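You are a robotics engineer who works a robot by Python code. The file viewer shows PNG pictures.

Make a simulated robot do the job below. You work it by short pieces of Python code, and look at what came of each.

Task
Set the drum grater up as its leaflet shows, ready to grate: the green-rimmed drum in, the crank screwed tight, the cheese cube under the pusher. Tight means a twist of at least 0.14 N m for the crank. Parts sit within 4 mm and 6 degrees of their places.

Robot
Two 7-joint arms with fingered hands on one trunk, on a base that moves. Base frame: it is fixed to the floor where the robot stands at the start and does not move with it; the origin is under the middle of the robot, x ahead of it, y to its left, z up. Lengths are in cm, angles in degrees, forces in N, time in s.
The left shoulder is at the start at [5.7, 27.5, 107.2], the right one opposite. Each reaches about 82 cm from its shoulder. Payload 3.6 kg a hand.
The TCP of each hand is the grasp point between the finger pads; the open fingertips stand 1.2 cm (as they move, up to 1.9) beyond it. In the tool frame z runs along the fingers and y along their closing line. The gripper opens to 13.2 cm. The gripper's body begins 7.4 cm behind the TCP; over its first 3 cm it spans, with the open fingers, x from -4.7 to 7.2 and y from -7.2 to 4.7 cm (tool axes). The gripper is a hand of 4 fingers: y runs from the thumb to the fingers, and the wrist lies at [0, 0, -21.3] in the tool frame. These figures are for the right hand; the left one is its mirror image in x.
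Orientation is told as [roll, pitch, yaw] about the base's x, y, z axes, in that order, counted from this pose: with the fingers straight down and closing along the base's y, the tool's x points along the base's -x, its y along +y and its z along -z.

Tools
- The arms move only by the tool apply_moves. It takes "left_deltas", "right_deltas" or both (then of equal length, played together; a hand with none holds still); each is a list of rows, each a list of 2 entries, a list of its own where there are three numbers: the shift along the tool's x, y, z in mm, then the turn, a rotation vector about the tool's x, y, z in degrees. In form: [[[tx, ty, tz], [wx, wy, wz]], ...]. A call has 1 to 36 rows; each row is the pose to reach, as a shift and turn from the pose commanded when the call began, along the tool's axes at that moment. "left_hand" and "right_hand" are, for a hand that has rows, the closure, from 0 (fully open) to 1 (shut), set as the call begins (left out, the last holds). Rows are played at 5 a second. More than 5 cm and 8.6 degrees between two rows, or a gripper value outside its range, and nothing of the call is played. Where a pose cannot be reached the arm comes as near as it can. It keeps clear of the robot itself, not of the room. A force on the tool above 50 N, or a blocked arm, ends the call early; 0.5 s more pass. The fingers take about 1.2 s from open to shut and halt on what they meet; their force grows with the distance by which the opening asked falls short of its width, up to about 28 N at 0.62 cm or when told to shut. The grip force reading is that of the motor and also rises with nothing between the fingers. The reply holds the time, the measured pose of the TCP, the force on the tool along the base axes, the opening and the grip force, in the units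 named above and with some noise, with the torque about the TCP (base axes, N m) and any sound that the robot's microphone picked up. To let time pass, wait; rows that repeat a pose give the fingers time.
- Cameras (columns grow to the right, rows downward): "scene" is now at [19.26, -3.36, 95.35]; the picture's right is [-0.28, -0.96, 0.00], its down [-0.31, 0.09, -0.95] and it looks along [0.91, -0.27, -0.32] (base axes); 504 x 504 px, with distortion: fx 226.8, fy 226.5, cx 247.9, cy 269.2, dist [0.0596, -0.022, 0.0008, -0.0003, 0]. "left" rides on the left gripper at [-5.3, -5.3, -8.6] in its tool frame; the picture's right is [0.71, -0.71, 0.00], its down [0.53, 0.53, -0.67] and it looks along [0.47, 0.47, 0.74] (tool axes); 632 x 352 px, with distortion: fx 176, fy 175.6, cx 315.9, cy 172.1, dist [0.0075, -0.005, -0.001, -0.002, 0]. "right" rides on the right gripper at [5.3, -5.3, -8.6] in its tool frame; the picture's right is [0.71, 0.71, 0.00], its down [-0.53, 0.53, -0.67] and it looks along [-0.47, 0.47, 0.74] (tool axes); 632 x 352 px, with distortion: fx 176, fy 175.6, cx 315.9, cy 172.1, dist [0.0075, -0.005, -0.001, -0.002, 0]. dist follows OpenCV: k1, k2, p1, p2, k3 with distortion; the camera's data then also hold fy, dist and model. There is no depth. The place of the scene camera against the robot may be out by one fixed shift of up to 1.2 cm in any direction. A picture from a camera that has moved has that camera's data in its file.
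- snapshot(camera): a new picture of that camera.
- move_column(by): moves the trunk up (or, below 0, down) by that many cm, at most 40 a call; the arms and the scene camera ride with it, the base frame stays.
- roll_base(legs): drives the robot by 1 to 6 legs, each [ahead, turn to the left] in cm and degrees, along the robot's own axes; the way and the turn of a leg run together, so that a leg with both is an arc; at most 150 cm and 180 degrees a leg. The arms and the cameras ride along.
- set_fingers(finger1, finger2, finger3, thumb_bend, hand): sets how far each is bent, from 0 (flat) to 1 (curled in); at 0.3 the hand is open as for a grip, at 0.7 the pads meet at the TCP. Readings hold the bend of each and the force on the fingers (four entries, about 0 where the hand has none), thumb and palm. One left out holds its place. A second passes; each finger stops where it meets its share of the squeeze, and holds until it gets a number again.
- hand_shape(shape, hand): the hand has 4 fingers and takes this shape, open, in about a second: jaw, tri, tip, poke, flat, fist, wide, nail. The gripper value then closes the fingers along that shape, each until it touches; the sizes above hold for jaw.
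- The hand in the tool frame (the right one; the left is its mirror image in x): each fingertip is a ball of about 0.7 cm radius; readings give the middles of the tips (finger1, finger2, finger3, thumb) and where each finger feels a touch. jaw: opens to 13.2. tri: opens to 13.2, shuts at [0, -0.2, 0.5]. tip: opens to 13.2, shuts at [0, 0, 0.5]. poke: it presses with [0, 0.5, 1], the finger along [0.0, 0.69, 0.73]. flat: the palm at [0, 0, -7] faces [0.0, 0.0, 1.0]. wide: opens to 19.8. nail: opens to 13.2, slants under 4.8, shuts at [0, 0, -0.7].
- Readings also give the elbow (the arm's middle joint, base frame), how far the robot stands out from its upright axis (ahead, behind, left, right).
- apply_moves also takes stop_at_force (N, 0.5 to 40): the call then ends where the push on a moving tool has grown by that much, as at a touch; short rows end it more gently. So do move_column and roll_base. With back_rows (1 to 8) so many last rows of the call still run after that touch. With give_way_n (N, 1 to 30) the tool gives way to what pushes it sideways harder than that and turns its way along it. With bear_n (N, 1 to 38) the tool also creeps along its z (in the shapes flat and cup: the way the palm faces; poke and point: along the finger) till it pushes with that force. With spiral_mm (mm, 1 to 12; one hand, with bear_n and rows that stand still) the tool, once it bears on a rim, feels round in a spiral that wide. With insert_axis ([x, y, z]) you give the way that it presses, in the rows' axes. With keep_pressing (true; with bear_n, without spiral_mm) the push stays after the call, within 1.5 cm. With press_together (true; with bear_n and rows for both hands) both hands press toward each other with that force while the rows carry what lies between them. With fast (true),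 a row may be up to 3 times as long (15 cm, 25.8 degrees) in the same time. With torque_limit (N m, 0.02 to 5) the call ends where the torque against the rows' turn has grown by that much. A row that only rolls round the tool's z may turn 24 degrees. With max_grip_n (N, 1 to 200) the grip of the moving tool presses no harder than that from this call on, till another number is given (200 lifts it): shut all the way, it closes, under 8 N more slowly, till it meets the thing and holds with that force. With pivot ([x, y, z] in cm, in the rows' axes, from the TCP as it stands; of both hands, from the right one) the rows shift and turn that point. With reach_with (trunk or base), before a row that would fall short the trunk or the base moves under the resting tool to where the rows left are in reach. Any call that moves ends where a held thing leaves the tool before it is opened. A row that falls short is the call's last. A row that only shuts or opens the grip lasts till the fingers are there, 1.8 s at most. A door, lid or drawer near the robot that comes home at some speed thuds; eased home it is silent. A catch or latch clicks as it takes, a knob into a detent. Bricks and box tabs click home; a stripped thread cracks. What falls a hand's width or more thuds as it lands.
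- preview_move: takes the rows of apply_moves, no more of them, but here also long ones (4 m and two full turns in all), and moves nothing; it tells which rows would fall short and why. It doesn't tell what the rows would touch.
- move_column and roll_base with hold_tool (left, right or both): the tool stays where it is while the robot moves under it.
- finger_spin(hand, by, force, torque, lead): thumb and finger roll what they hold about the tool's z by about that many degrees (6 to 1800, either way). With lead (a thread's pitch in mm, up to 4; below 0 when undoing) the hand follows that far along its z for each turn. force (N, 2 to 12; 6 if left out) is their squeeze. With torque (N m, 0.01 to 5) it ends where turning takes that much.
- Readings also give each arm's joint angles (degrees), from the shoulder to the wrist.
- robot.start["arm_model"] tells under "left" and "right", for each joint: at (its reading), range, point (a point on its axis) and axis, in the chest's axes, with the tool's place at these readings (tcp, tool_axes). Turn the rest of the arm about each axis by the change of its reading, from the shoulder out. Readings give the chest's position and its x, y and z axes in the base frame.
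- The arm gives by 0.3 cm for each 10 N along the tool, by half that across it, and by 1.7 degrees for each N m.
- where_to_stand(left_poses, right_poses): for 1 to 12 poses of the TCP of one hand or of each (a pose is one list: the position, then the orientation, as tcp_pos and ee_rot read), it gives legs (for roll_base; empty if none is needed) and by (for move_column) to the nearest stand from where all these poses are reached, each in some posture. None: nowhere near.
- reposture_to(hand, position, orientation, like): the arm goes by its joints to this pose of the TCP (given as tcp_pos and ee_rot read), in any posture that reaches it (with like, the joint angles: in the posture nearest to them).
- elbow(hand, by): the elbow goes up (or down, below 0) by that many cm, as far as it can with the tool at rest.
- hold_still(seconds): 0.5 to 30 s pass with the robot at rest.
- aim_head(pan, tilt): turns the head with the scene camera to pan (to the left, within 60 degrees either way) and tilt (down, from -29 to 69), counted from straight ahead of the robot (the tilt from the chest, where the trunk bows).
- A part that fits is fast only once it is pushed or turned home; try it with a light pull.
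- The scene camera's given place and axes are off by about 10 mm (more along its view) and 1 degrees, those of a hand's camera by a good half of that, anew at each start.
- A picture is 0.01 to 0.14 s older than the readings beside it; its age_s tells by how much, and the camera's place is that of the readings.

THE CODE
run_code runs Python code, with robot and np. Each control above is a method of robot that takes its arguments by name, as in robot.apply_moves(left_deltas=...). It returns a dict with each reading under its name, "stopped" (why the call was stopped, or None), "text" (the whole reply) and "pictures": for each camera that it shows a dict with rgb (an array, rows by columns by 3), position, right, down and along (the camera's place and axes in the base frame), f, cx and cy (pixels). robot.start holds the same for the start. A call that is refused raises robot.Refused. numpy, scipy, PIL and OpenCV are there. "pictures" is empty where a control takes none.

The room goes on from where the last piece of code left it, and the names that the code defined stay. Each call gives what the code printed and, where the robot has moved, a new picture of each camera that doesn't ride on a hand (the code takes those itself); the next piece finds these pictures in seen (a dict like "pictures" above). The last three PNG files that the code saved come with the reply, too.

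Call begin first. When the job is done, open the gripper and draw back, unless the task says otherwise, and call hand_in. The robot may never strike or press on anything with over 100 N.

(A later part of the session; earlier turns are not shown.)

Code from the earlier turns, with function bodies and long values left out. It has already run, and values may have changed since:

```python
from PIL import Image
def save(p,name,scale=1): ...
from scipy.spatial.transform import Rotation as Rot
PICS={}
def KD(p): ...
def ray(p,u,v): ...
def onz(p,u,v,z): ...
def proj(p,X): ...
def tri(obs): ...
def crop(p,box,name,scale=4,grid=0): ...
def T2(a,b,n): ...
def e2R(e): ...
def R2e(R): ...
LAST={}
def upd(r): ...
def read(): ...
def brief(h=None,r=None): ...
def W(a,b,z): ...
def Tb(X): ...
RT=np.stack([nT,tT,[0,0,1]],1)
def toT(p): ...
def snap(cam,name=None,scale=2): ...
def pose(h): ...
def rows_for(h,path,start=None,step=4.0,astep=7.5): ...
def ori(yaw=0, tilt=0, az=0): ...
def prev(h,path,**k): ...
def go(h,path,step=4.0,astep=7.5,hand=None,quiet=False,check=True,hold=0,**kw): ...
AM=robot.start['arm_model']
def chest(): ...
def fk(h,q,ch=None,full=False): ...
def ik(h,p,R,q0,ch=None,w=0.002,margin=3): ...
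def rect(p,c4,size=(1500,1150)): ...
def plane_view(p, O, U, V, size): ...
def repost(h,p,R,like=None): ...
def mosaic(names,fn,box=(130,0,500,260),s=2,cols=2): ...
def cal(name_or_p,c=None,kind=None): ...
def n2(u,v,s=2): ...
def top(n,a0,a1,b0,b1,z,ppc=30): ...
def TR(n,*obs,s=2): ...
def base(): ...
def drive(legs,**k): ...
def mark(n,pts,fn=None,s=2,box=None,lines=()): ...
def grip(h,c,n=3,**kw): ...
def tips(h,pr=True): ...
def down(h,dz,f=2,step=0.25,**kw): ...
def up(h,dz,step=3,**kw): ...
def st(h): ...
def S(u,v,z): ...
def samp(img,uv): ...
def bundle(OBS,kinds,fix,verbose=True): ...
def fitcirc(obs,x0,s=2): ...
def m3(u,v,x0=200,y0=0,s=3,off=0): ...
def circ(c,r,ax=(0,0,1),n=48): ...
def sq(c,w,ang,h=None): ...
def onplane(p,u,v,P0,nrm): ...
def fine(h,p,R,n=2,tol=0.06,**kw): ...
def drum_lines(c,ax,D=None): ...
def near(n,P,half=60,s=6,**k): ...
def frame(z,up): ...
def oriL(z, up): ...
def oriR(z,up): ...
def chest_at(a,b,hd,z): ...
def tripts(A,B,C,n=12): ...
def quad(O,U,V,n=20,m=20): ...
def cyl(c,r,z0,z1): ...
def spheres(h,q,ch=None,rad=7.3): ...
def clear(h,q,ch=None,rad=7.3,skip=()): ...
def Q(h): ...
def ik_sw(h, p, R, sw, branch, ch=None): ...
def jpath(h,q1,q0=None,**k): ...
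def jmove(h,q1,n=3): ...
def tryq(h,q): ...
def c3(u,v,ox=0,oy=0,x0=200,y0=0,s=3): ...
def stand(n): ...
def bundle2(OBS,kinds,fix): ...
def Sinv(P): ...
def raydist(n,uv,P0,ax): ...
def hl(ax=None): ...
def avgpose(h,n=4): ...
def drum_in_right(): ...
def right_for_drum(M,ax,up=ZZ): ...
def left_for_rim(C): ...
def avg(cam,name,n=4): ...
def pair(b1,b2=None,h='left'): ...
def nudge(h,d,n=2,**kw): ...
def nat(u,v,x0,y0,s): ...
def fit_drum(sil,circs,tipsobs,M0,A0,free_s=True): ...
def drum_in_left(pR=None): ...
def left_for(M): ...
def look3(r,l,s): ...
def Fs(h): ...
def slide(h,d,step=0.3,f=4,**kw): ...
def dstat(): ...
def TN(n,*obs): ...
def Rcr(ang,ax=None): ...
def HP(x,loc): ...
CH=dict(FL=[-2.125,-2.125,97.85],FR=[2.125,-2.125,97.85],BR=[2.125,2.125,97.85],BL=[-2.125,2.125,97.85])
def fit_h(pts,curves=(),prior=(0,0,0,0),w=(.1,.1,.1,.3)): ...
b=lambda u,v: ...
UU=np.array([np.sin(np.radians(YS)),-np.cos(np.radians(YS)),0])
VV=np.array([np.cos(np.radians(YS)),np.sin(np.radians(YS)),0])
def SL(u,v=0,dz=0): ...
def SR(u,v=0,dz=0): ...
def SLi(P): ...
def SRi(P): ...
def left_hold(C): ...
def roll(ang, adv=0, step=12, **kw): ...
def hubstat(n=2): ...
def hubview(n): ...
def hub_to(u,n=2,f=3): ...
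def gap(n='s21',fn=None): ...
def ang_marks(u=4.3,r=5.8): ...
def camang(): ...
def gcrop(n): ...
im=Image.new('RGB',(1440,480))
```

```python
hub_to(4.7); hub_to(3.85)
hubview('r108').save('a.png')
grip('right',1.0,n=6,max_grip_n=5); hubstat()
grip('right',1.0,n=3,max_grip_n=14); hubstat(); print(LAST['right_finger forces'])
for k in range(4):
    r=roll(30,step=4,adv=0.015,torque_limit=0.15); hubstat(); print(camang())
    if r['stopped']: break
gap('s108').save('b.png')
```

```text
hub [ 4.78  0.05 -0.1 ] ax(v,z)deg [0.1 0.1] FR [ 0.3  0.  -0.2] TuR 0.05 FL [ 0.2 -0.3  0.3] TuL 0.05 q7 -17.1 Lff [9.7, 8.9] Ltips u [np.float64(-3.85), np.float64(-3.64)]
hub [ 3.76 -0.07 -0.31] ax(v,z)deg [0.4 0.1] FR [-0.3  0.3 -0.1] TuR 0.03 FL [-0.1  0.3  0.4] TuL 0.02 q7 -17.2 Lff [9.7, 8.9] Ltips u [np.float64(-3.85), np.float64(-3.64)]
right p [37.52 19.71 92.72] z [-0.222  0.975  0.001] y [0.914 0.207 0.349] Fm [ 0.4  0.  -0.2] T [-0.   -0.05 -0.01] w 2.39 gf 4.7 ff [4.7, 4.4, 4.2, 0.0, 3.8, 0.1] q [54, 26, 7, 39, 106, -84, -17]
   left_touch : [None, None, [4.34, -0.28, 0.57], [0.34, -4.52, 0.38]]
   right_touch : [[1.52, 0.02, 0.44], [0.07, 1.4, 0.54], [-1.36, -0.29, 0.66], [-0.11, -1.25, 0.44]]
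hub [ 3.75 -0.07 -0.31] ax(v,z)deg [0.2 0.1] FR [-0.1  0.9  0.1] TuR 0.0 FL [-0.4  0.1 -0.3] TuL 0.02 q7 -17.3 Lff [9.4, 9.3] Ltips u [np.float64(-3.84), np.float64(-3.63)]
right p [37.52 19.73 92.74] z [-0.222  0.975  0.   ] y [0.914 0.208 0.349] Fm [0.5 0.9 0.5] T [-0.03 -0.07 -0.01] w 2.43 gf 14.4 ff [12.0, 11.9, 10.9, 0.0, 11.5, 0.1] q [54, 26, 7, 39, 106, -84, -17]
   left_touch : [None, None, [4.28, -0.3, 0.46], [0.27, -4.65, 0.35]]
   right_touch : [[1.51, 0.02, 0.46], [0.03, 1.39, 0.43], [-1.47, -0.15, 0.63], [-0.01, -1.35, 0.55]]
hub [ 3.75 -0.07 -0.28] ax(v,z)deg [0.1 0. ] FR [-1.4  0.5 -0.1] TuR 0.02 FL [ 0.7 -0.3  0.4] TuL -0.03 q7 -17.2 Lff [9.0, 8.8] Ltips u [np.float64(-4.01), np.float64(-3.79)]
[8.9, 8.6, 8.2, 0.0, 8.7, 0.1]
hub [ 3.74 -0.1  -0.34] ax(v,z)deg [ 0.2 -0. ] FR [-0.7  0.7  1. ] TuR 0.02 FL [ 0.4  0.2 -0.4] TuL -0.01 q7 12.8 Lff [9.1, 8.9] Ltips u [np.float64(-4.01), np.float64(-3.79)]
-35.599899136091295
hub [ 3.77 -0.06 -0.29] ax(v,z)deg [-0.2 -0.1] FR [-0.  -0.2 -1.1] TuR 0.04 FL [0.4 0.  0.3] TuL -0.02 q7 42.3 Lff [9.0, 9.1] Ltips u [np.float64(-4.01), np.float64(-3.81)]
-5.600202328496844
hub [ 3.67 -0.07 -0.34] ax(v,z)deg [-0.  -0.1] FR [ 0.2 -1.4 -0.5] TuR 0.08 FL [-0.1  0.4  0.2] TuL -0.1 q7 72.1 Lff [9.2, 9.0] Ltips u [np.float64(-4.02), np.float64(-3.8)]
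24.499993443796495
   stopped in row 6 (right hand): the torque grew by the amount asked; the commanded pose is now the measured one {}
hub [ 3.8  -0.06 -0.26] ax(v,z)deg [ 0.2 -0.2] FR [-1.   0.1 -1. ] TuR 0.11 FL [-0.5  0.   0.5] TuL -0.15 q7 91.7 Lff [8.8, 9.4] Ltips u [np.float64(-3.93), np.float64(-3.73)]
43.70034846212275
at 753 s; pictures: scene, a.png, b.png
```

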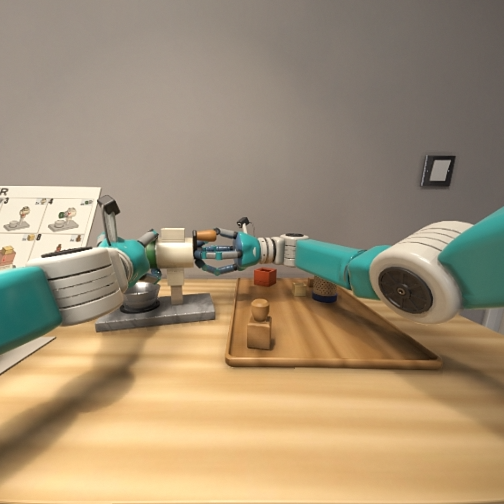

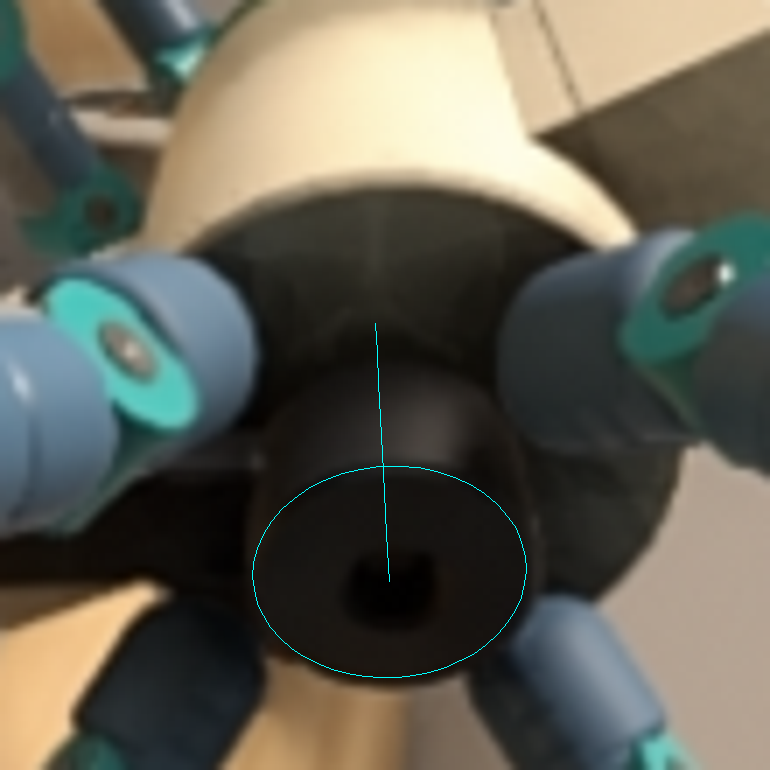

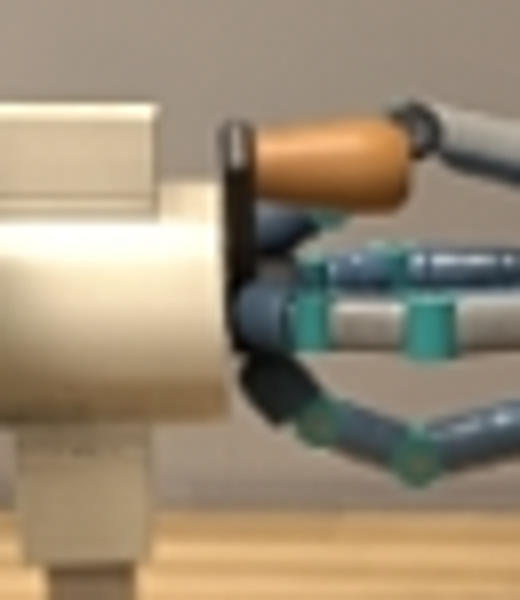

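```python
def tq(n=10):
    A=[]
    for i in range(n):
        read(); A.append([(RT.T@np.array(LAST['right_wrist_torque']))@UU,(RT.T@np.array(LAST['left_wrist_torque']))@UU,*Fs('right'),*Fs('left')])
    A=np.array(A); m=A.mean(0); print('TuR %.3f TuL %.3f (sd %.3f)'%(m[0],m[1],A[:,0].std()),'FR',m[2:5].round(1),'FL',m[5:].round(1),'cam %.1f'%camang(),'Ltouch',LAST.get('left_touch')[2:],'Rff',LAST['right_finger forces']); return m
m=tq()
for k in range(3):
    r=roll(3,step=1.5); m=tq(8)
    if (m[0]-m[1])/2>0.2: break
```

```text
TuR 0.131 TuL -0.112 (sd 0.023) FR [-1.1  0.2 -1.3] FL [-0.5  0.1  0.7] cam 43.7 Ltouch [[4.31, -0.26, 0.52], [0.36, -4.67, 0.34]] Rff [13.4, 11.3, 13.8, 0.1, 13.3, 0.1]
TuR 0.228 TuL -0.226 (sd 0.022) FR [ 1.1 -0.7 -1.2] FL [-1.2  0.6  0.1] cam 46.3 Ltouch [[4.29, -0.25, 0.58], [0.34, -4.64, 0.41]] Rff [13.4, 11.0, 15.5, 0.0, 14.5, 0.0]
at 763 s; pictures: scene
```

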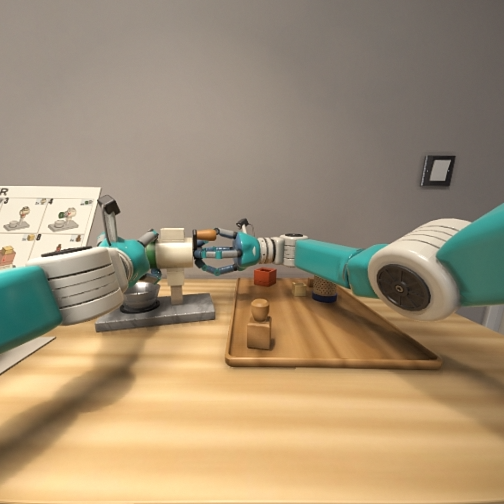

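```python
r=roll(-3,step=1.5); m=tq(4)
grip('right',0.72,n=5); hubstat()
slide('right',UU*2.9,step=0.4,f=3); hubstat()
gap('s109').save('b.png')
avg('left','l109',3); mark('l109',{},'a.png',s=2)
```

```text
TuR 0.075 TuL -0.077 (sd 0.021) FR [ 0.5 -0.4 -1. ] FL [-0.9  0.4  0.1] cam 43.5 Ltouch [[4.28, -0.33, 0.53], [0.26, -4.62, 0.38]] Rff [13.2, 11.5, 12.9, 0.0, 13.9, 0.0]
right p [37.48 19.65 92.97] z [-0.22   0.976 -0.003] y [ 0.025  0.002 -1.   ] Fm [-0.  -0.6 -0.5] T [-0.05 -0.03 -0.02] w 3.76 gf 0.0 ff [0.1, 0.0, 0.0, 0.1, 0.0, 0.0] q [54, 28, 1, 39, 112, -81, 92]
   left_touch : [None, None, [4.32, -0.29, 0.44], [0.25, -4.66, 0.33]]
hub [ 3.8  -0.19 -0.28] ax(v,z)deg [ 0.4 -0.2] FR [ 0.2  0.  -0.2] TuR 0.03 FL [ 0.2 -0.2  0.1] TuL -0.0 q7 91.7 Lff [9.5, 8.7] Ltips u [np.float64(-3.94), np.float64(-3.74)]
hub [ 6.77 -0.06 -0.13] ax(v,z)deg [ 0.4 -0.2] FR [0.2 0.3 0.4] TuR 0.04 FL [ 0.3 -0.3 -0.1] TuL -0.01 q7 91.6 Lff [9.4, 8.7] Ltips u [np.float64(-3.93), np.float64(-3.73)]
at 773 s; pictures: scene, b.png, a.png
```

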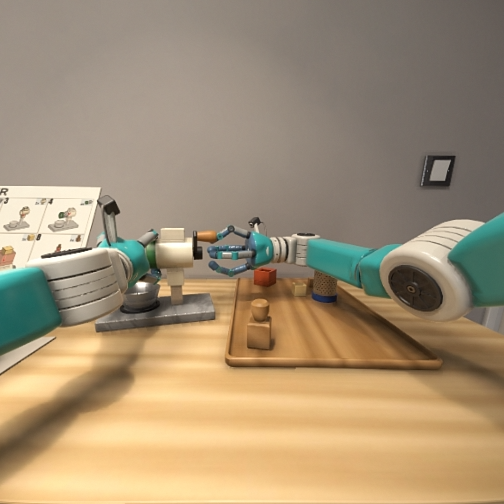

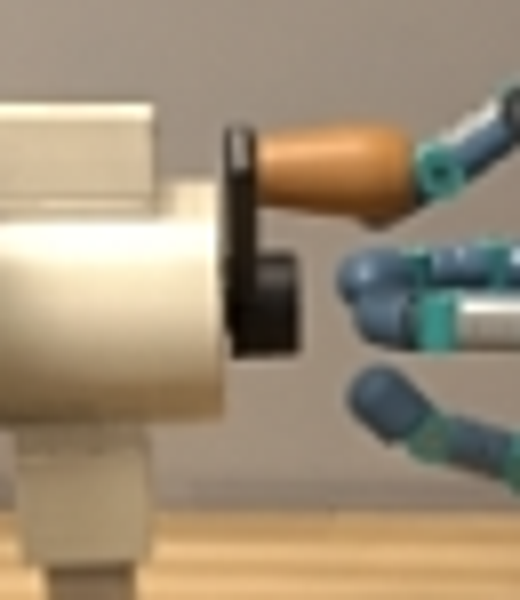

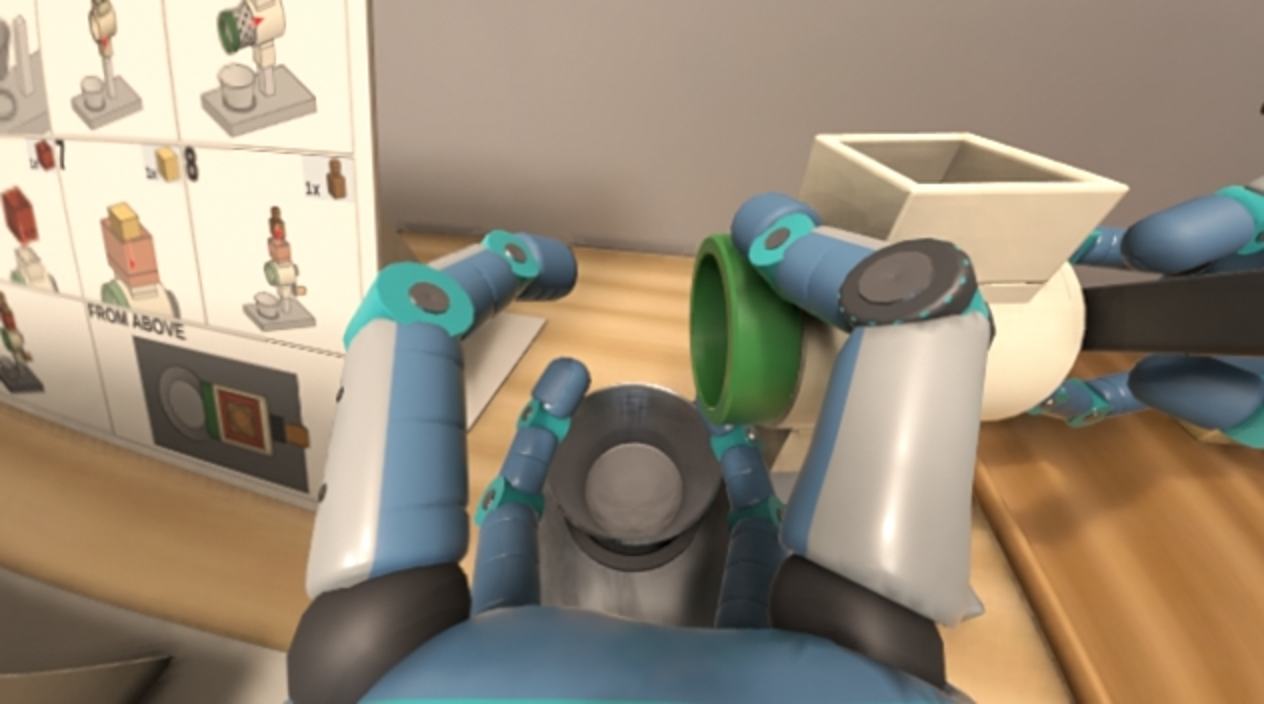

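```python
pair(0.45,0.44)
pair(0.42,0.425)
gap('s110').save('b.png')
s=slide('left',-VV*2.0-UU*0.4,step=0.4,f=2.5); st('left')
if not s:
    s=slide('left',-VV*4.0-UU*1.0,step=0.6,f=2.5); st('left')
avg('left','l110',3); mark('l110',{},'a.png',s=2)
```

```text
0.45 0.44 rho f3 [ 4.72 -0.04  0.47] th [-0.05 -4.97  0.48] ff [0.0, 0.0, 3.6, 0.0, 4.0, 0.1] FL [-0.1 -1.1  0.2] FR [ 0.  -0.5  0. ] [None, None, [4.37, -0.37, 0.53], [0.38, -4.75, 0.28]]
0.42 0.425 rho f3 [5.28 0.   0.46] th [ 0.07 -5.46  0.58] ff [0.0, 0.1, 0.0, 0.1, 0.1, 0.1] FL [-0.1 -0.1  0.1] FR [ 0.  -0.2 -0. ] None
left p [32.54 31.89 92.84] z [ 0.984  0.178 -0.006] y [-0.131  0.697 -0.705] Fm [-0.  0. -0.] T [-0.01 -0.   -0.01] w 4.56 gf 0.2 ff [0.0, 0.0, 0.0, 0.1, 0.0, 0.0] q [57, -2, -44, 63, 139, 39, 30]
left p [28.34 32.1  92.81] z [ 0.984  0.178 -0.006] y [-0.131  0.697 -0.705] Fm [ 0.3  0.2 -0.2] T [-0.01  0.02 -0.01] w 4.56 gf 0.1 ff [0.0, 0.1, 0.0, 0.0, 0.0, 0.0] q [50, 2, -46, 78, 142, 45, 24]
at 781 s; pictures: scene, b.png, a.png
```

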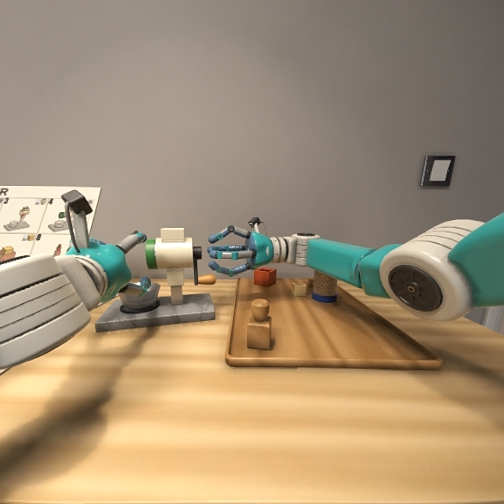

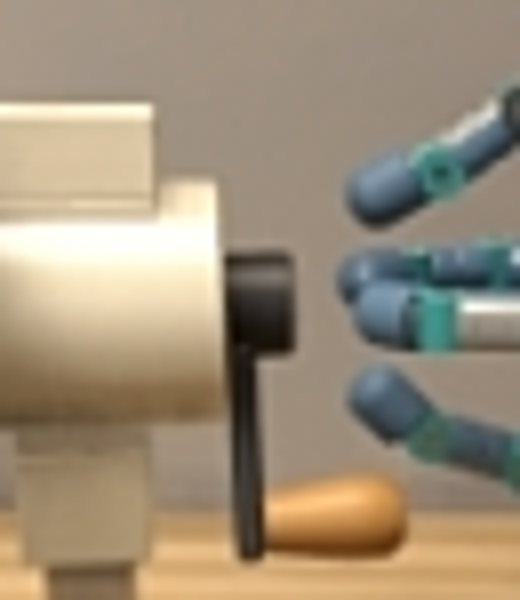

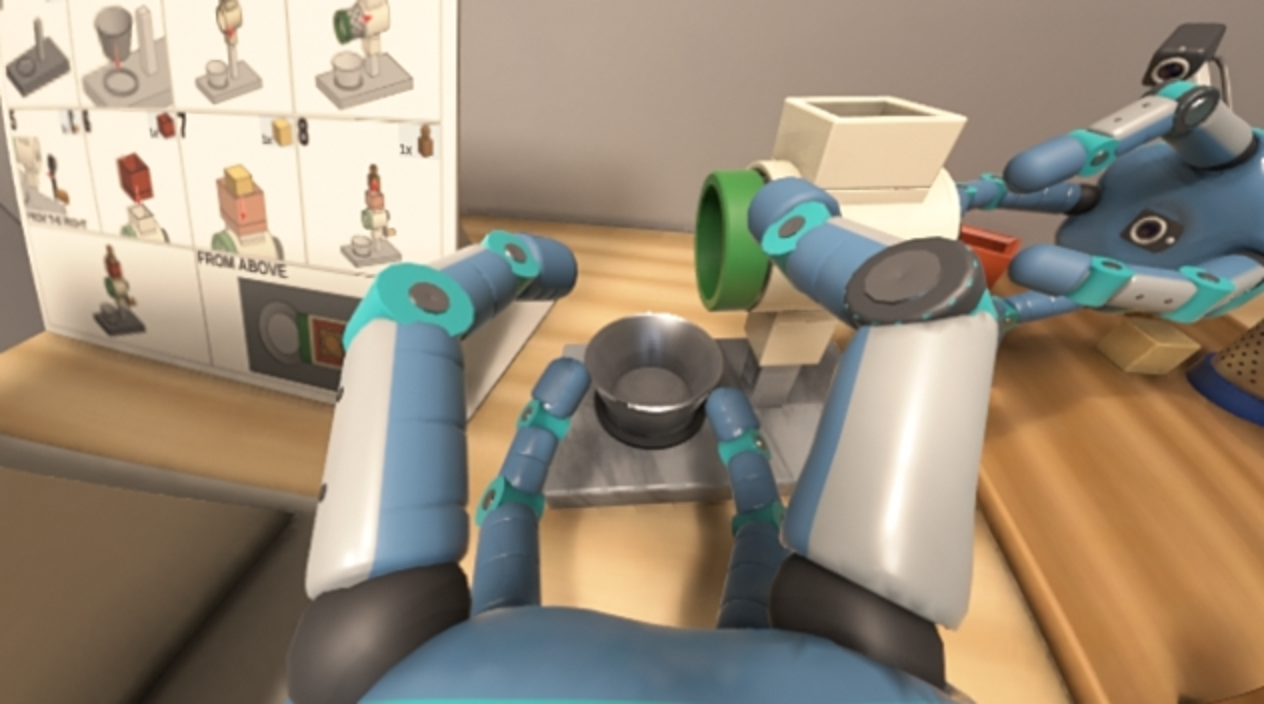

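```python
slide('left',-VV*7.0,step=1.0,f=3); st('left')
print(CH)
print(base()); print(chest())
```

```text
left p [21.69 30.53 92.76] z [ 0.984  0.178 -0.006] y [-0.131  0.697 -0.705] Fm [ 0.  -0.5  0.2] T [-0.02 -0.01 -0.01] w 4.56 gf 0.2 ff [0.0, 0.0, 0.0, 0.0, 0.1, 0.1] q [42, 6, -50, 96, 143, 54, 18]
{'FL': [-2.125, -2.125, 97.85], 'FR': [2.125, -2.125, 97.85], 'BR': [2.125, 2.125, 97.85], 'BL': [-2.125, 2.125, 97.85]}
[-30.7    8.03  29.2 ]
(array([-29.20972188,   8.44065698, 108.43      ]), array([[ 0.87130248, -0.48828361,  0.0500548 ],
       [ 0.48743823,  0.87271858,  0.02796081],
       [-0.0573    ,  0.        ,  0.9984    ]]))
at 784 s; pictures: scene
```

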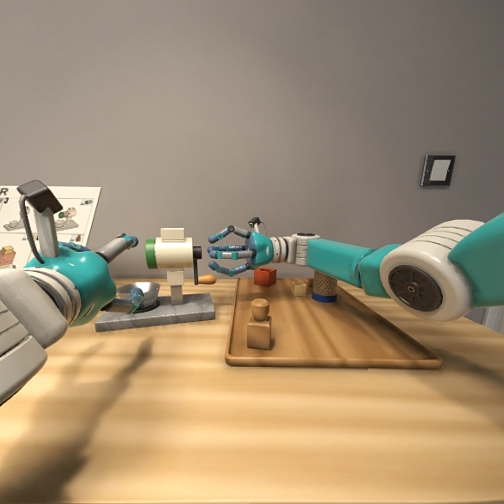

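```python
r=upd(robot.move_column(by=9)); print(r['stopped']); st('right'); st('left'); print(chest()[0])
up('right',12)
avg('left','l111',4); mark('l111',{},'a.png',s=2)
```

```text
None
right p [ 38.15  16.92 101.78] z [-0.22   0.976 -0.003] y [ 0.025  0.002 -1.   ] F [ 0.2  0.8 -0.2] T [-0.   -0.02  0.01] w 3.76 gf 0.1 ff [0.0, 0.1, 0.0, 0.1, 0.0, 0.0] q [55, 25, 18, 32, 96, -90, 89]
left p [ 21.66  30.33 101.58] z [ 0.984  0.179 -0.007] y [-0.132  0.697 -0.705] F [0.5 0.  0.1] T [ 0.03 -0.03 -0.01] w 4.56 gf 0.0 ff [0.1, 0.0, 0.0, 0.1, 0.1, 0.0] q [32, -3, -40, 94, 141, 44, 5]
[-29.86900291   8.06402913 117.52      ]
right p [ 38.3   17.02 114.16] z [-0.22   0.976 -0.005] y [ 0.025  0.    -1.   ] F [ 0.1 -0.1 -0.1] T [-0.03  0.    0.  ] w 3.76 gf 0.0 ff [0.0, 0.0, 0.0, 0.0, 0.1, 0.0] q [59, 28, 18, 48, 96, -89, 109]
at 787 s; pictures: scene, a.png
```

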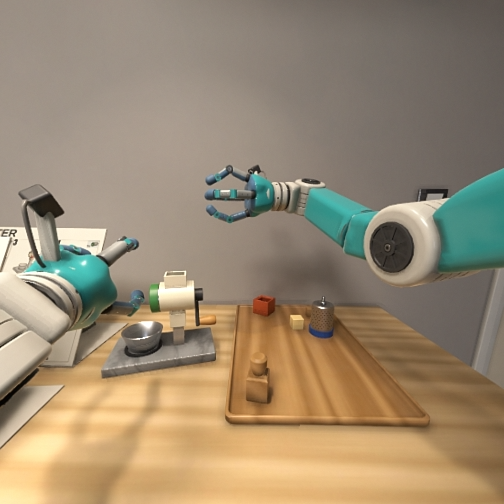

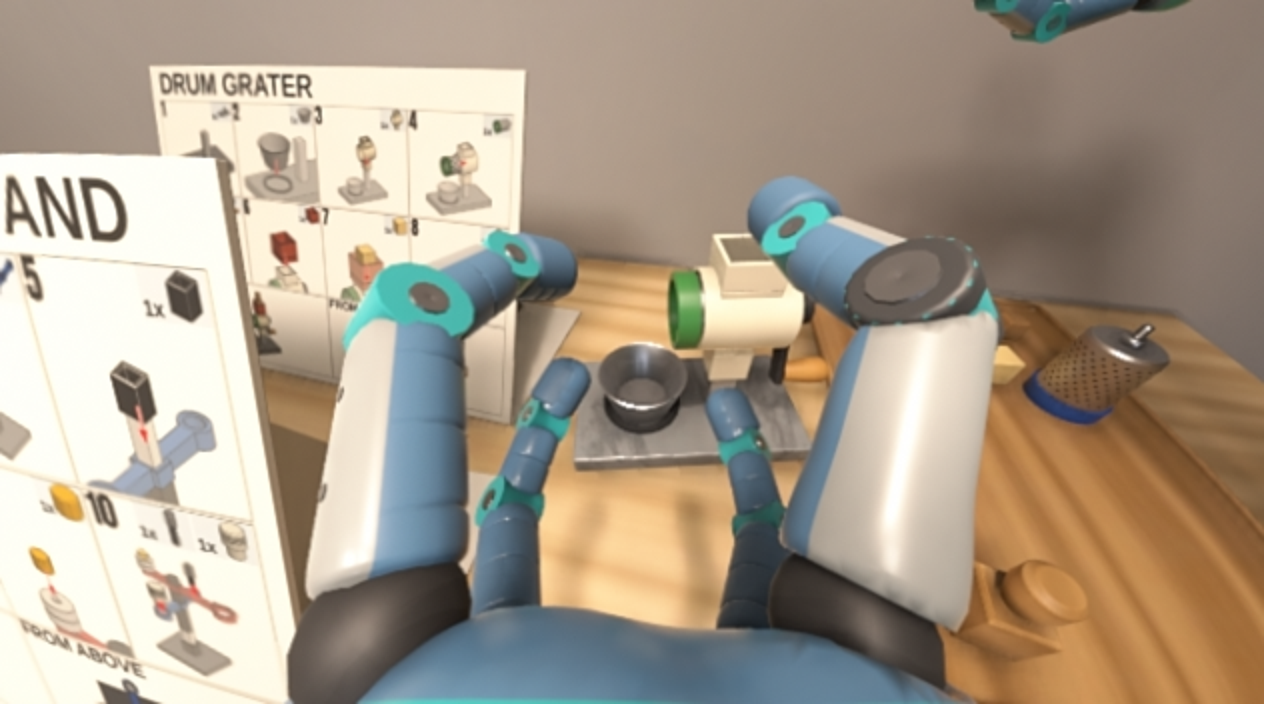

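```python
mark('l110',{},'a.png',s=6,box=(0,50,235,200))
mark('l109',{},'b.png',s=7,box=(0,60,200,260))
print([k for k in PICS])
```

```text
['s0', 's1', 'l', 'r', 's2', 's3', 's4', 's5', 'l1', 's6', 'l2', 'l3', 'l4', 'l5', 'l6', 'l7', 'l8', 'l9', 'l10', 's7', 's8', 'r1', 'r2', 'r3', 'r4', 'r5', 'r6', 'r7', 'r8', 'r9', 'r10', 'r13', 'r14', 's9', 'r15', 'r16', 'r17', 'r18', 'r19', 'r20', 'r21', 'r22', 'r23', 'r24', 's10', 's11', 'l11', 'l12', 's12', 'l13', 'l14', 'r25', 'r26', 'r27', 'r28', 'r29', 'r30', 'r31', 'l15', 's13', 'r32', 'l16', 'l17', 'r33', 'l18', 'r34', 'l19', 's14', 'r35', 'r36', 'l20', 's15', 'r37', 'r38', 's16', 'r39', 'l21', 's17', 'r40', 'r41', 's18', 'r42', 'r43', 's19', 'r44', 'l22', 'l23', 'r45', 's20', 'r46', 'r47', 's21', 'r48', 'r100', 'r101', 's101', 's102', 's103', 'r103', 'r104', 's104', 'r105', 's105', 's106', 's107', 'r107', 'r108', 's108', 's109', 'l109', 's110', 'l110', 'l111']
at 787 s; pictures: a.png, b.png
```

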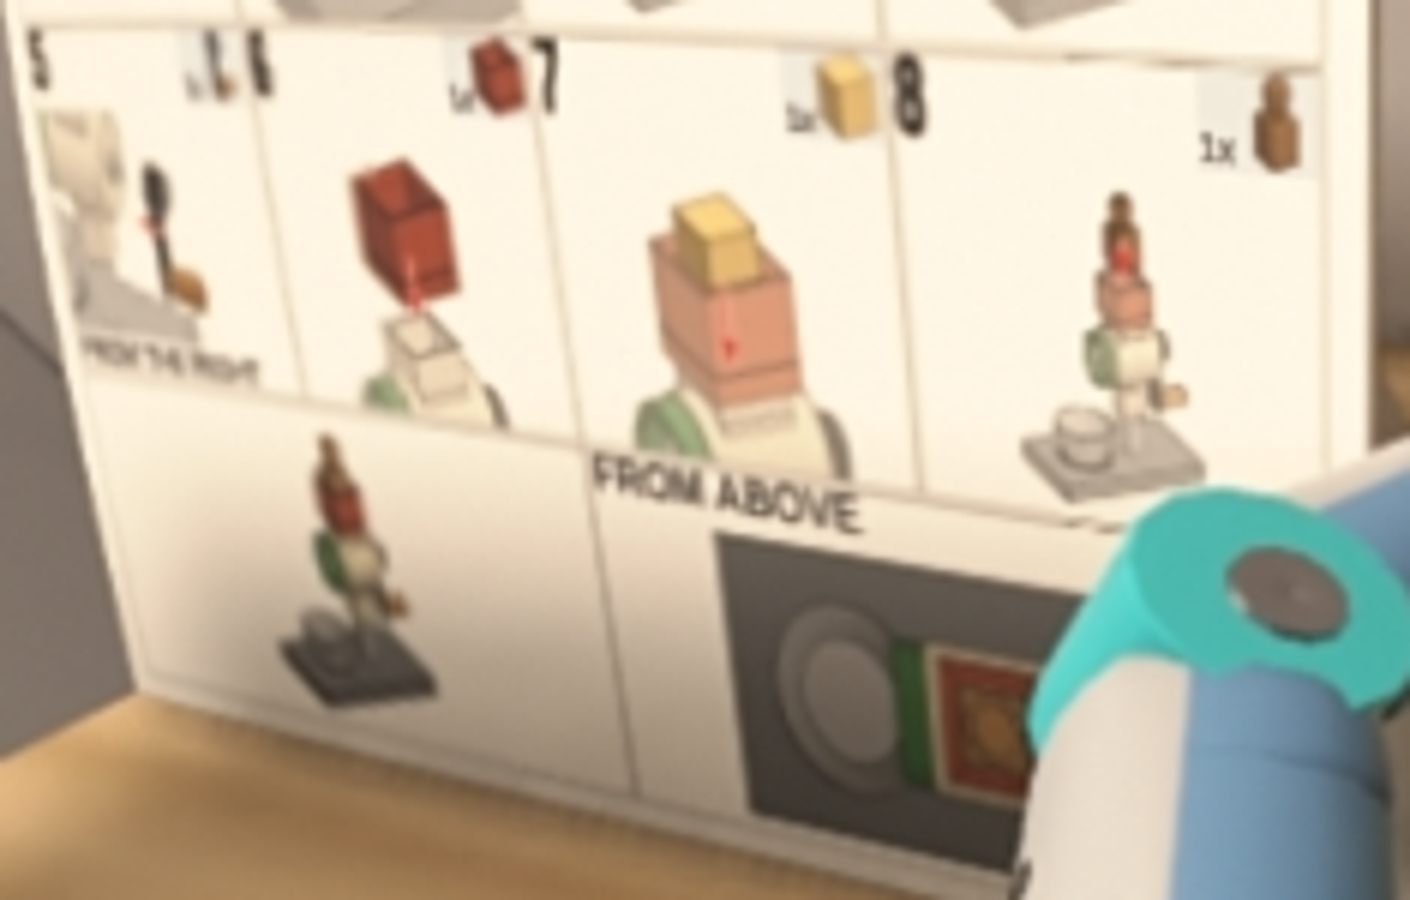

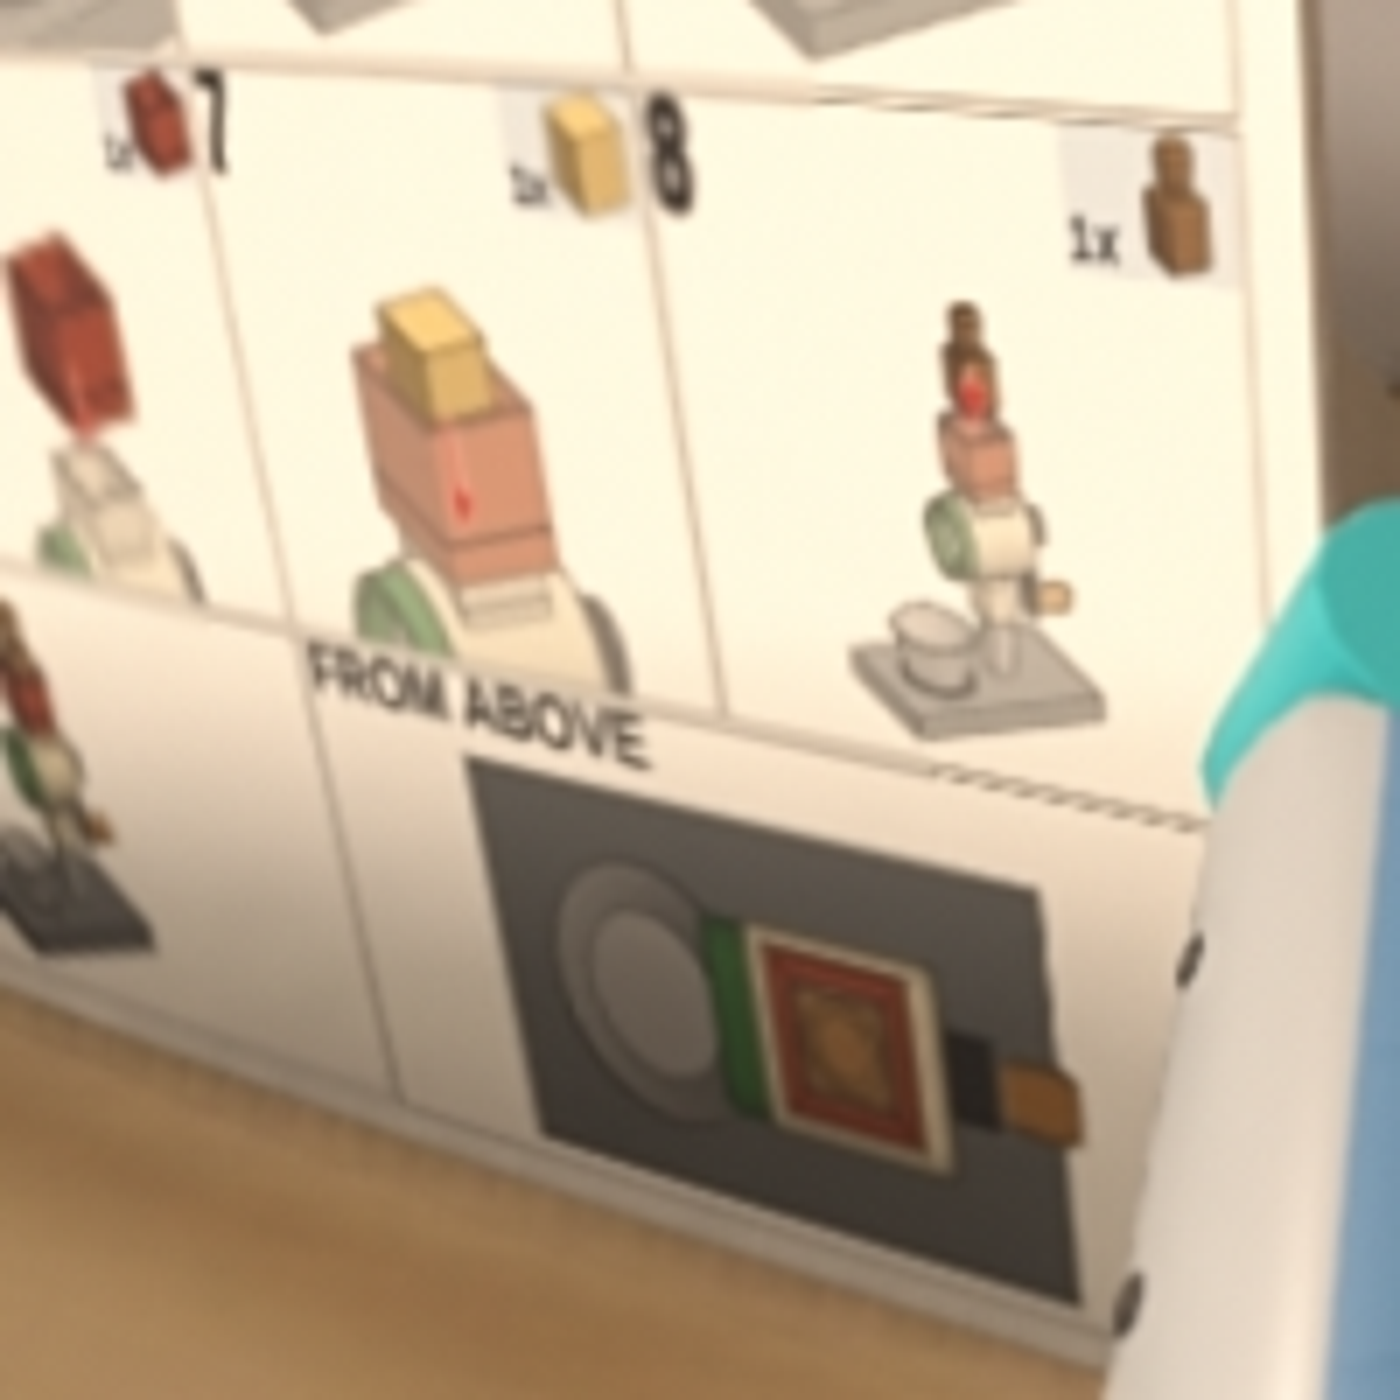

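```python
p,R=pose('left'); go('left',[(p+[-3,0,10],R),(np.array([10,31,127.]),R)],step=3)
c,C=chest(); print(c,C.round(3),base())
def chest_at(a,b,hd,z):
    Rz=Rot.from_euler('z',hd-base()[2],degrees=True).as_matrix()
    cc=np.r_[a,b,0]+Rz@(c-np.r_[base()[:2],0]); cc[2]=z
    return cc,Rz@C
ch=chest_at(-27.8,4.2,77.7,117.5)
print(AM['right']['range'])
for nm,P,y0 in [('hop',(56.4,3.8,84),54),('hop_hi',(56.4,3.8,92),54),('place',(36.4,24.9,101),13),('place_hi',(36.4,24.9,110),13),('cheese',(46.2,-3.9,83),4),('push',(22,8,87),20)]:
    for sw in (40,80):
        print(nm,sw,ik_sw('right',np.array(P,float),ori(y0),sw,-1,ch),ik_sw('right',np.array(P,float),ori(y0),sw,1,ch))
```

```text
left p [ 10.17  30.87 126.98] z [ 0.984  0.179 -0.007] y [-0.132  0.697 -0.705] F [ 0.6 -0.1 -0.1] T [0.01 0.03 0.01] w 4.56 gf 0.1 ff [0.0, 0.1, 0.1, 0.0, 0.1, 0.0] q [56, -7, -25, 128, 164, 92, -23]
[-29.90440537   8.04289467 117.53      ] [[ 0.873 -0.488  0.019]
 [ 0.488  0.873  0.01 ]
 [-0.021  0.     1.   ]] [-30.7    8.03  29.2 ]
[[-66.0, 170.0], [-23.0, 147.0], [-147.0, 147.0], [2.0, 144.0], [-164.0, 164.0], [-115.0, 115.0], [-172.0, 172.0]]
hop 40 [   0.   60.   47.   48.   37.  -98. -126.] [-160.  147.   40.  -12.   30.   79.   43.]
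hop 80 [ -13.   75.   14.   47.   80.  -81. -115.] [ -13.   75.   14.   47. -100.   81.   65.]
hop_hi 40 [  -2.   65.   50.   55.   41. -108. -123.] [-177.  151. -129.   47. -146.  102.   52.]
hop_hi 80 [ 166.  139. -154.   48.   73.  -89. -118.] [ 166.  139. -154.   48. -107.   89.   62.]
place 40 [  16.   59.   27.  100.   60. -132.  -26.] [  16.   59.   27.  100. -120.  132.  154.]
place 80 [  -0.   88.   11.   99.   90. -100.  -16.] [ -0.  88.  11.  99. -90. 100. 164.]
place_hi 40 [  26.   69.   24.   96.   69. -139.  -21.] [  26.   69.   24.   96. -111.  139.  159.]
place_hi 80 [   7.   97.   12.   94.   99. -107.  -17.] [  7.  97.  12.  94. -81. 107. 163.]
cheese 40 [ -19.   39.   63.   86.   38. -110.  -72.] [ 161.  176. -117.   80. -145.  104.  103.]
cheese 80 [ 138.  161. -138.   81.   68.  -83.  -60.] [ 138.  161. -138.   81. -112.   83.  120.]
push 40 [ -23.   23.   40.  143.   45. -129.  -41.] [ -23.   23.   40.  143. -135.  129.  139.]
push 80 [ 129.  166. -150.  141.   59.  -92.  -24.] [ 129.  166. -150.  141. -121.   92.  156.]
at 790 s; pictures: scene
```

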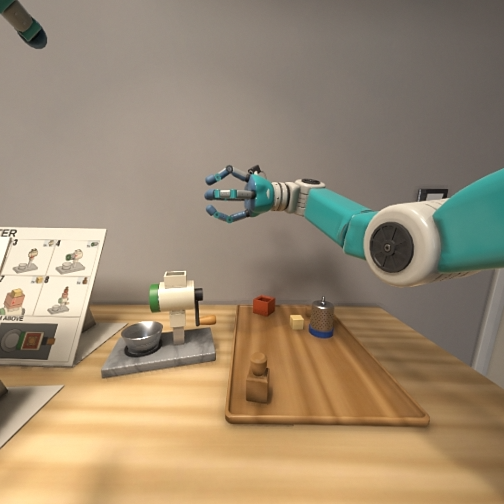

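```python
p,R=pose('right')
for y in (13,-36,-77,-126):
    print(y,np.degrees(Rot.from_matrix(R.T@ori(y)).magnitude()).round(0),ik('right',np.array([30,0,104.]),ori(y),Q('right')))
print(robot.preview_move(right_deltas=rows_for('right',[(np.array([30,0,104.]),ori(-77))]))['text'])
print(robot.preview_move(right_deltas=rows_for('right',[(np.array([30,0,104.]),ori(-36))]))['text'])
```

```text
13 179.0 (array([  60.1,   61. ,  -33.9,   91.8,   81.3, -112. ,  -36.3]), 0.0)
-36 145.0 (array([  60.1,   61. ,  -33.9,   91.8,   81.3, -112. ,   12.7]), 0.0)
-77 119.0 (array([  60.1,   61. ,  -33.9,   91.8,   81.3, -112. ,   53.7]), 0.0)
-126 97.0 (array([  60.1,   61. ,  -33.9,   91.8,   81.3, -112. ,  102.7]), 0.0)
every row is in reach
right fingertips at the last pose, as now bent (base frame): [[78.3, -21.2, 103.3], [80.6, -23.9, 103.3], [77.9, -26.2, 103.3], [75.6, -23.6, 103.3]]
right hand would fall short: row 4, 5, 6, 7, 8, 9, 10, 11, 12, 13, 14, 15, 16, 17, 18, 19 (row 4: the arm is stretched; short by 0.8 cm and 5.0 degrees; another posture of the arm reaches the last pose; with reach_with the robot looks for a place from which the rows are in reach)
right fingertips at the last pose, as now bent (base frame): [[76.6, -21.7, 103.3], [80.1, -22.2, 103.3], [79.6, -25.7, 103.3], [76.1, -25.2, 103.3]]
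at 790 s; pictures: scene
```

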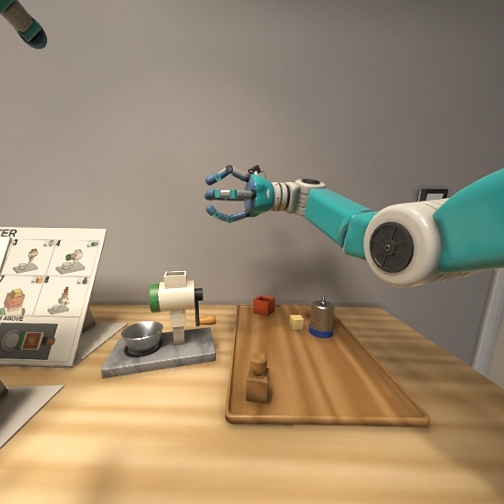

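```python
go('right',[(np.array([30,0,104.]),ori(-77))],stop_at_force=None) if False else go('right',[(np.array([30,0,104.]),ori(-77))])
avg('right','r112',4); mark('r112',{'hop':(56.4,3.8,85.3),'ch':(46.2,-3.9,83.8),'pu':(22,8,87.8)},'a.png',s=2,lines=hl())
print(LAST['stands out'], LAST['right_elbow'] if 'right_elbow' in LAST else [k for k in LAST])
```

```text
right p [ 29.97  -0.05 103.76] z [-0.002  0.003 -1.   ] y [ 0.975  0.223 -0.002] F [-0.2 -0.1  0.5] T [0.   0.02 0.  ] w 3.76 gf 0.0 ff [0.0, 0.0, 0.0, 0.0, 0.0, 0.0] q [69, 69, -50, 92, 91, -102, 54]
[54.8, 26.1, 35.6, 58.6] [58.33, -43.38, 119.38]
at 793 s; pictures: scene, a.png
```

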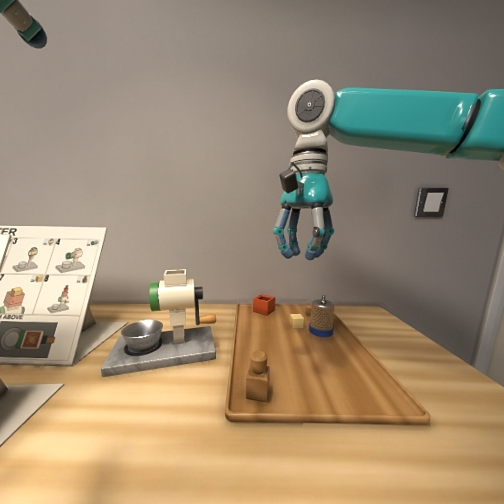

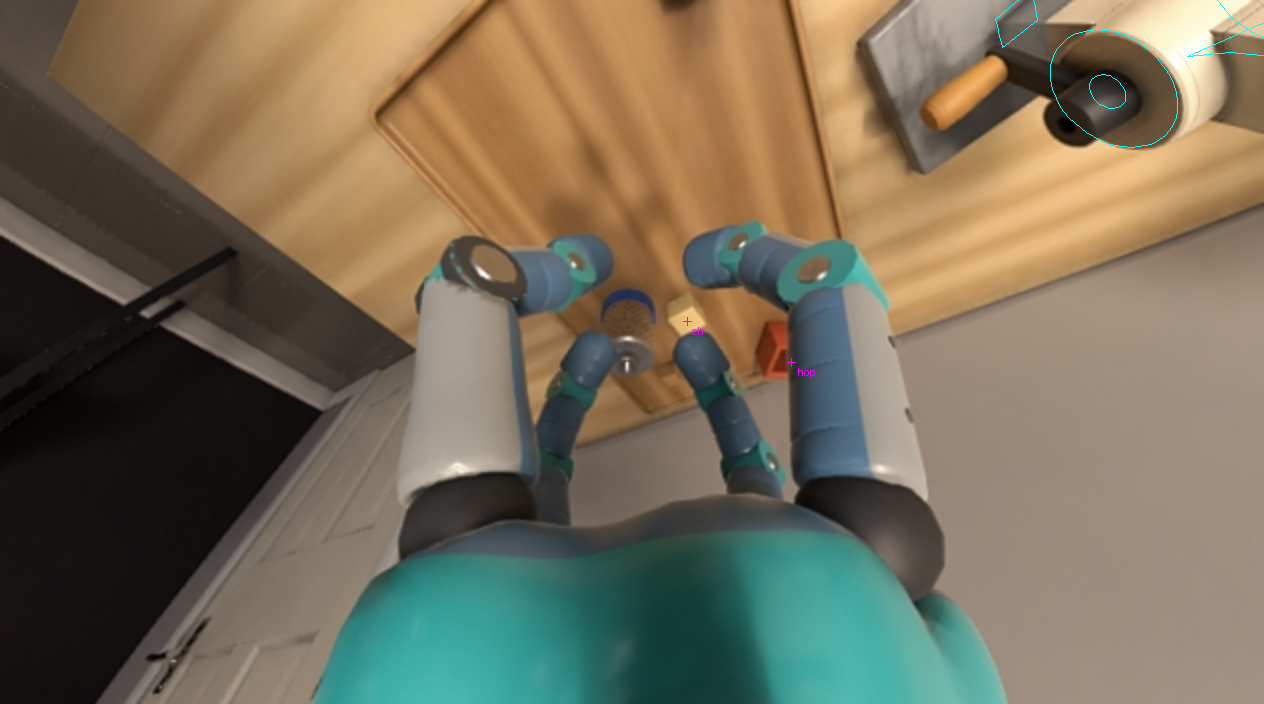

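```python
r=drive([[-3.3,0]],hold_tool='right'); st('right')
r=drive([[0,36]],hold_tool='right'); st('right'); st('left')
```

```text
base [-33.31   6.43  29.  ] None [58.1, 25.4, 35.6, 56.6]
right p [ 29.88  -0.1  103.87] z [-0.002  0.003 -1.   ] y [ 0.974  0.228 -0.002] F [0.4 0.3 0.7] T [ 0.02 -0.02 -0.02] w 3.76 gf 0.2 ff [0.0, 0.0, 0.0, 0.1, 0.0, 0.0] q [72, 64, -52, 83, 88, -102, 49]
base [-30.41   5.04  64.8 ] stopped in leg 1: the robot was blocked (trunk on the other arm, left, 1.09 m up); the commanded pose is now the measured one [49.0, 25.1, 35.8, 61.7]
right p [ 30.12   0.88 103.71] z [-0.003  0.005 -1.   ] y [ 0.972  0.237 -0.002] F [-0.9 -0.2  0.3] T [ 0.   -0.01  0.  ] w 3.76 gf 0.0 ff [0.0, 0.1, 0.1, 0.1, 0.1, 0.0] q [42, 138, -64, 121, 121, -63, 46]
  STOPPED: stopped in leg 1: the robot was blocked (trunk on the other arm, left, 1.09 m up); the commanded pose is now the measured one
   the left upper arm leant on something, up to 52 N : 
   hardest press of base, trunk or arm so far : 51 N
   stops so far : 1
left p [-14.24  49.29 126.83] z [ 0.683  0.73  -0.004] y [-0.524  0.486 -0.7  ] F [ 0.   0.3 -0.4] T [ 0.02  0.01 -0.01] w 4.56 gf 0.1 ff [0.1, 0.0, 0.0, 0.0, 0.1, 0.1] q [52, -11, -18, 132, 164, 92, -34]
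  STOPPED: stopped in leg 1: the robot was blocked (trunk on the other arm, left, 1.09 m up); the commanded pose is now the measured one
   the left upper arm leant on something, up to 52 N : 
   hardest press of base, trunk or arm so far : 51 N
   stops so far : 1
at 802 s; hardest press of base, trunk or arm so far: 51 N; pictures: scene
```

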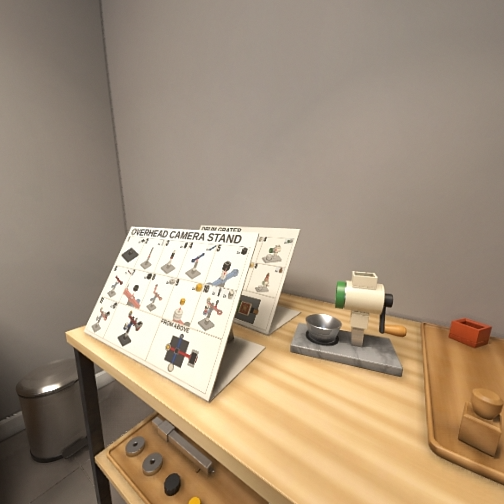

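```python
r=read(); print(r['text'])
print(chest())
p,R,pts=fk('left',Q('left'),None,True); c,C=chest(); print([ (C.T@(x-c)).round(1) for x in pts], (C.T@(p-c)).round(1))
p,R,pts=fk('right',Q('right'),None,True); print([ (C.T@(x-c)).round(1) for x in pts], (C.T@(p-c)).round(1))
```

```text
time: 802.5
left_tcp_pos: [50.12, 36.38, 126.81]
left_ee_rot: [-89.7, -45.6, 119.9]
left_ft_force: [0.0, 0.5, 0.3]
left_mean force: [0.15, 0.22, 0.11]
left_wrist_torque: [-0.04, 0.02, 0.0]
left_grip_width: 4.56
left_finger_force: 0.0
left_shape: fingers
left_bend: [0.56, 0.56, 0.42, 0.43]
left_finger forces: [0.0, 0.0, 0.0, 0.1, 0.1, 0.0]
left_fingertips: [[-3.02, 0.04, 0.57], [0.01, 3.0, 0.54], [5.28, 0.0, 0.46], [-0.01, -5.25, 0.46]]
left_joint angles: [51.5, -11.2, -17.8, 132.2, 164.1, 91.8, -34.3]
left_elbow: [26.57, 30.16, 98.94]
right_tcp_pos: [78.59, -22.8, 103.71]
right_ee_rot: [-0.1, 0.3, -93.1]
right_ft_force: [-0.7, -0.2, 0.2]
right_mean force: [0.08, -0.13, -0.06]
right_wrist_torque: [-0.03, 0.03, -0.02]
right_grip_width: 3.76
right_finger_force: 0.1
right_shape: jaw
right_bend: [0.59, 0.59, 0.59, 0.58]
right_finger forces: [0.0, 0.0, 0.0, 0.1, 0.0, 0.1]
right_fingertips: [[2.55, 0.03, 0.48], [0.05, 2.49, 0.56], [-2.5, 0.0, 0.52], [0.0, -2.49, 0.52]]
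right_joint angles: [42.2, 138.3, -64.3, 121.3, 121.0, -62.9, 45.5]
right_elbow: [57.26, -39.15, 136.7]
the left upper arm leant on something, up to 12 N
trunk travel left (down, up): [-44.9, 22.7]
robot x, y, heading: [21.84, -1.32, 48.0]
stands out: [49.0, 25.6, 35.8, 61.7]
chest position: [22.18, -0.99, 117.18]
chest axes: [[0.6699, 0.7421, -0.0216], [-0.7423, 0.6701, 0.0001], [0.0145, 0.016, 0.9998]]
head pan, tilt: [-30.0, 12.0]
hardest press of base, trunk or arm so far: 51 N
stops so far: 1
(array([-30.18051207,   5.46297895, 117.18      ]), array([[ 0.42681783, -0.90429847,  0.00925662],
       [ 0.9040492 ,  0.42695149,  0.01950807],
       [-0.0216    ,  0.0001    ,  0.9998    ]]))
[array([ 1.9, 21.5,  0.1]), array([ 3.5, 28. ,  0.9]), array([ 9.9, 25.3, -5.3]), array([ 26.4,  17.4, -17.7]), array([27.8, 14.2, -8.7]), array([25.6, 10.7, 10.4]), array([30.9,  9.1, 10.5])] [45.9  4.2 10.8]
[array([  1.9, -21.5,   0.1]), array([  3.2, -28.1,   0.6]), array([ -0. , -34.7,   6.4]), array([ -5.2, -51.6,  19.5]), array([  3.5, -55. ,  16.9]), array([ 21.1, -56.6,   8.5]), array([ 21.2, -56.6,   3. ])] [ 21.7 -56.6 -12.8]
at 803 s; hardest press of base, trunk or arm so far: 51 N; pictures: scene
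```

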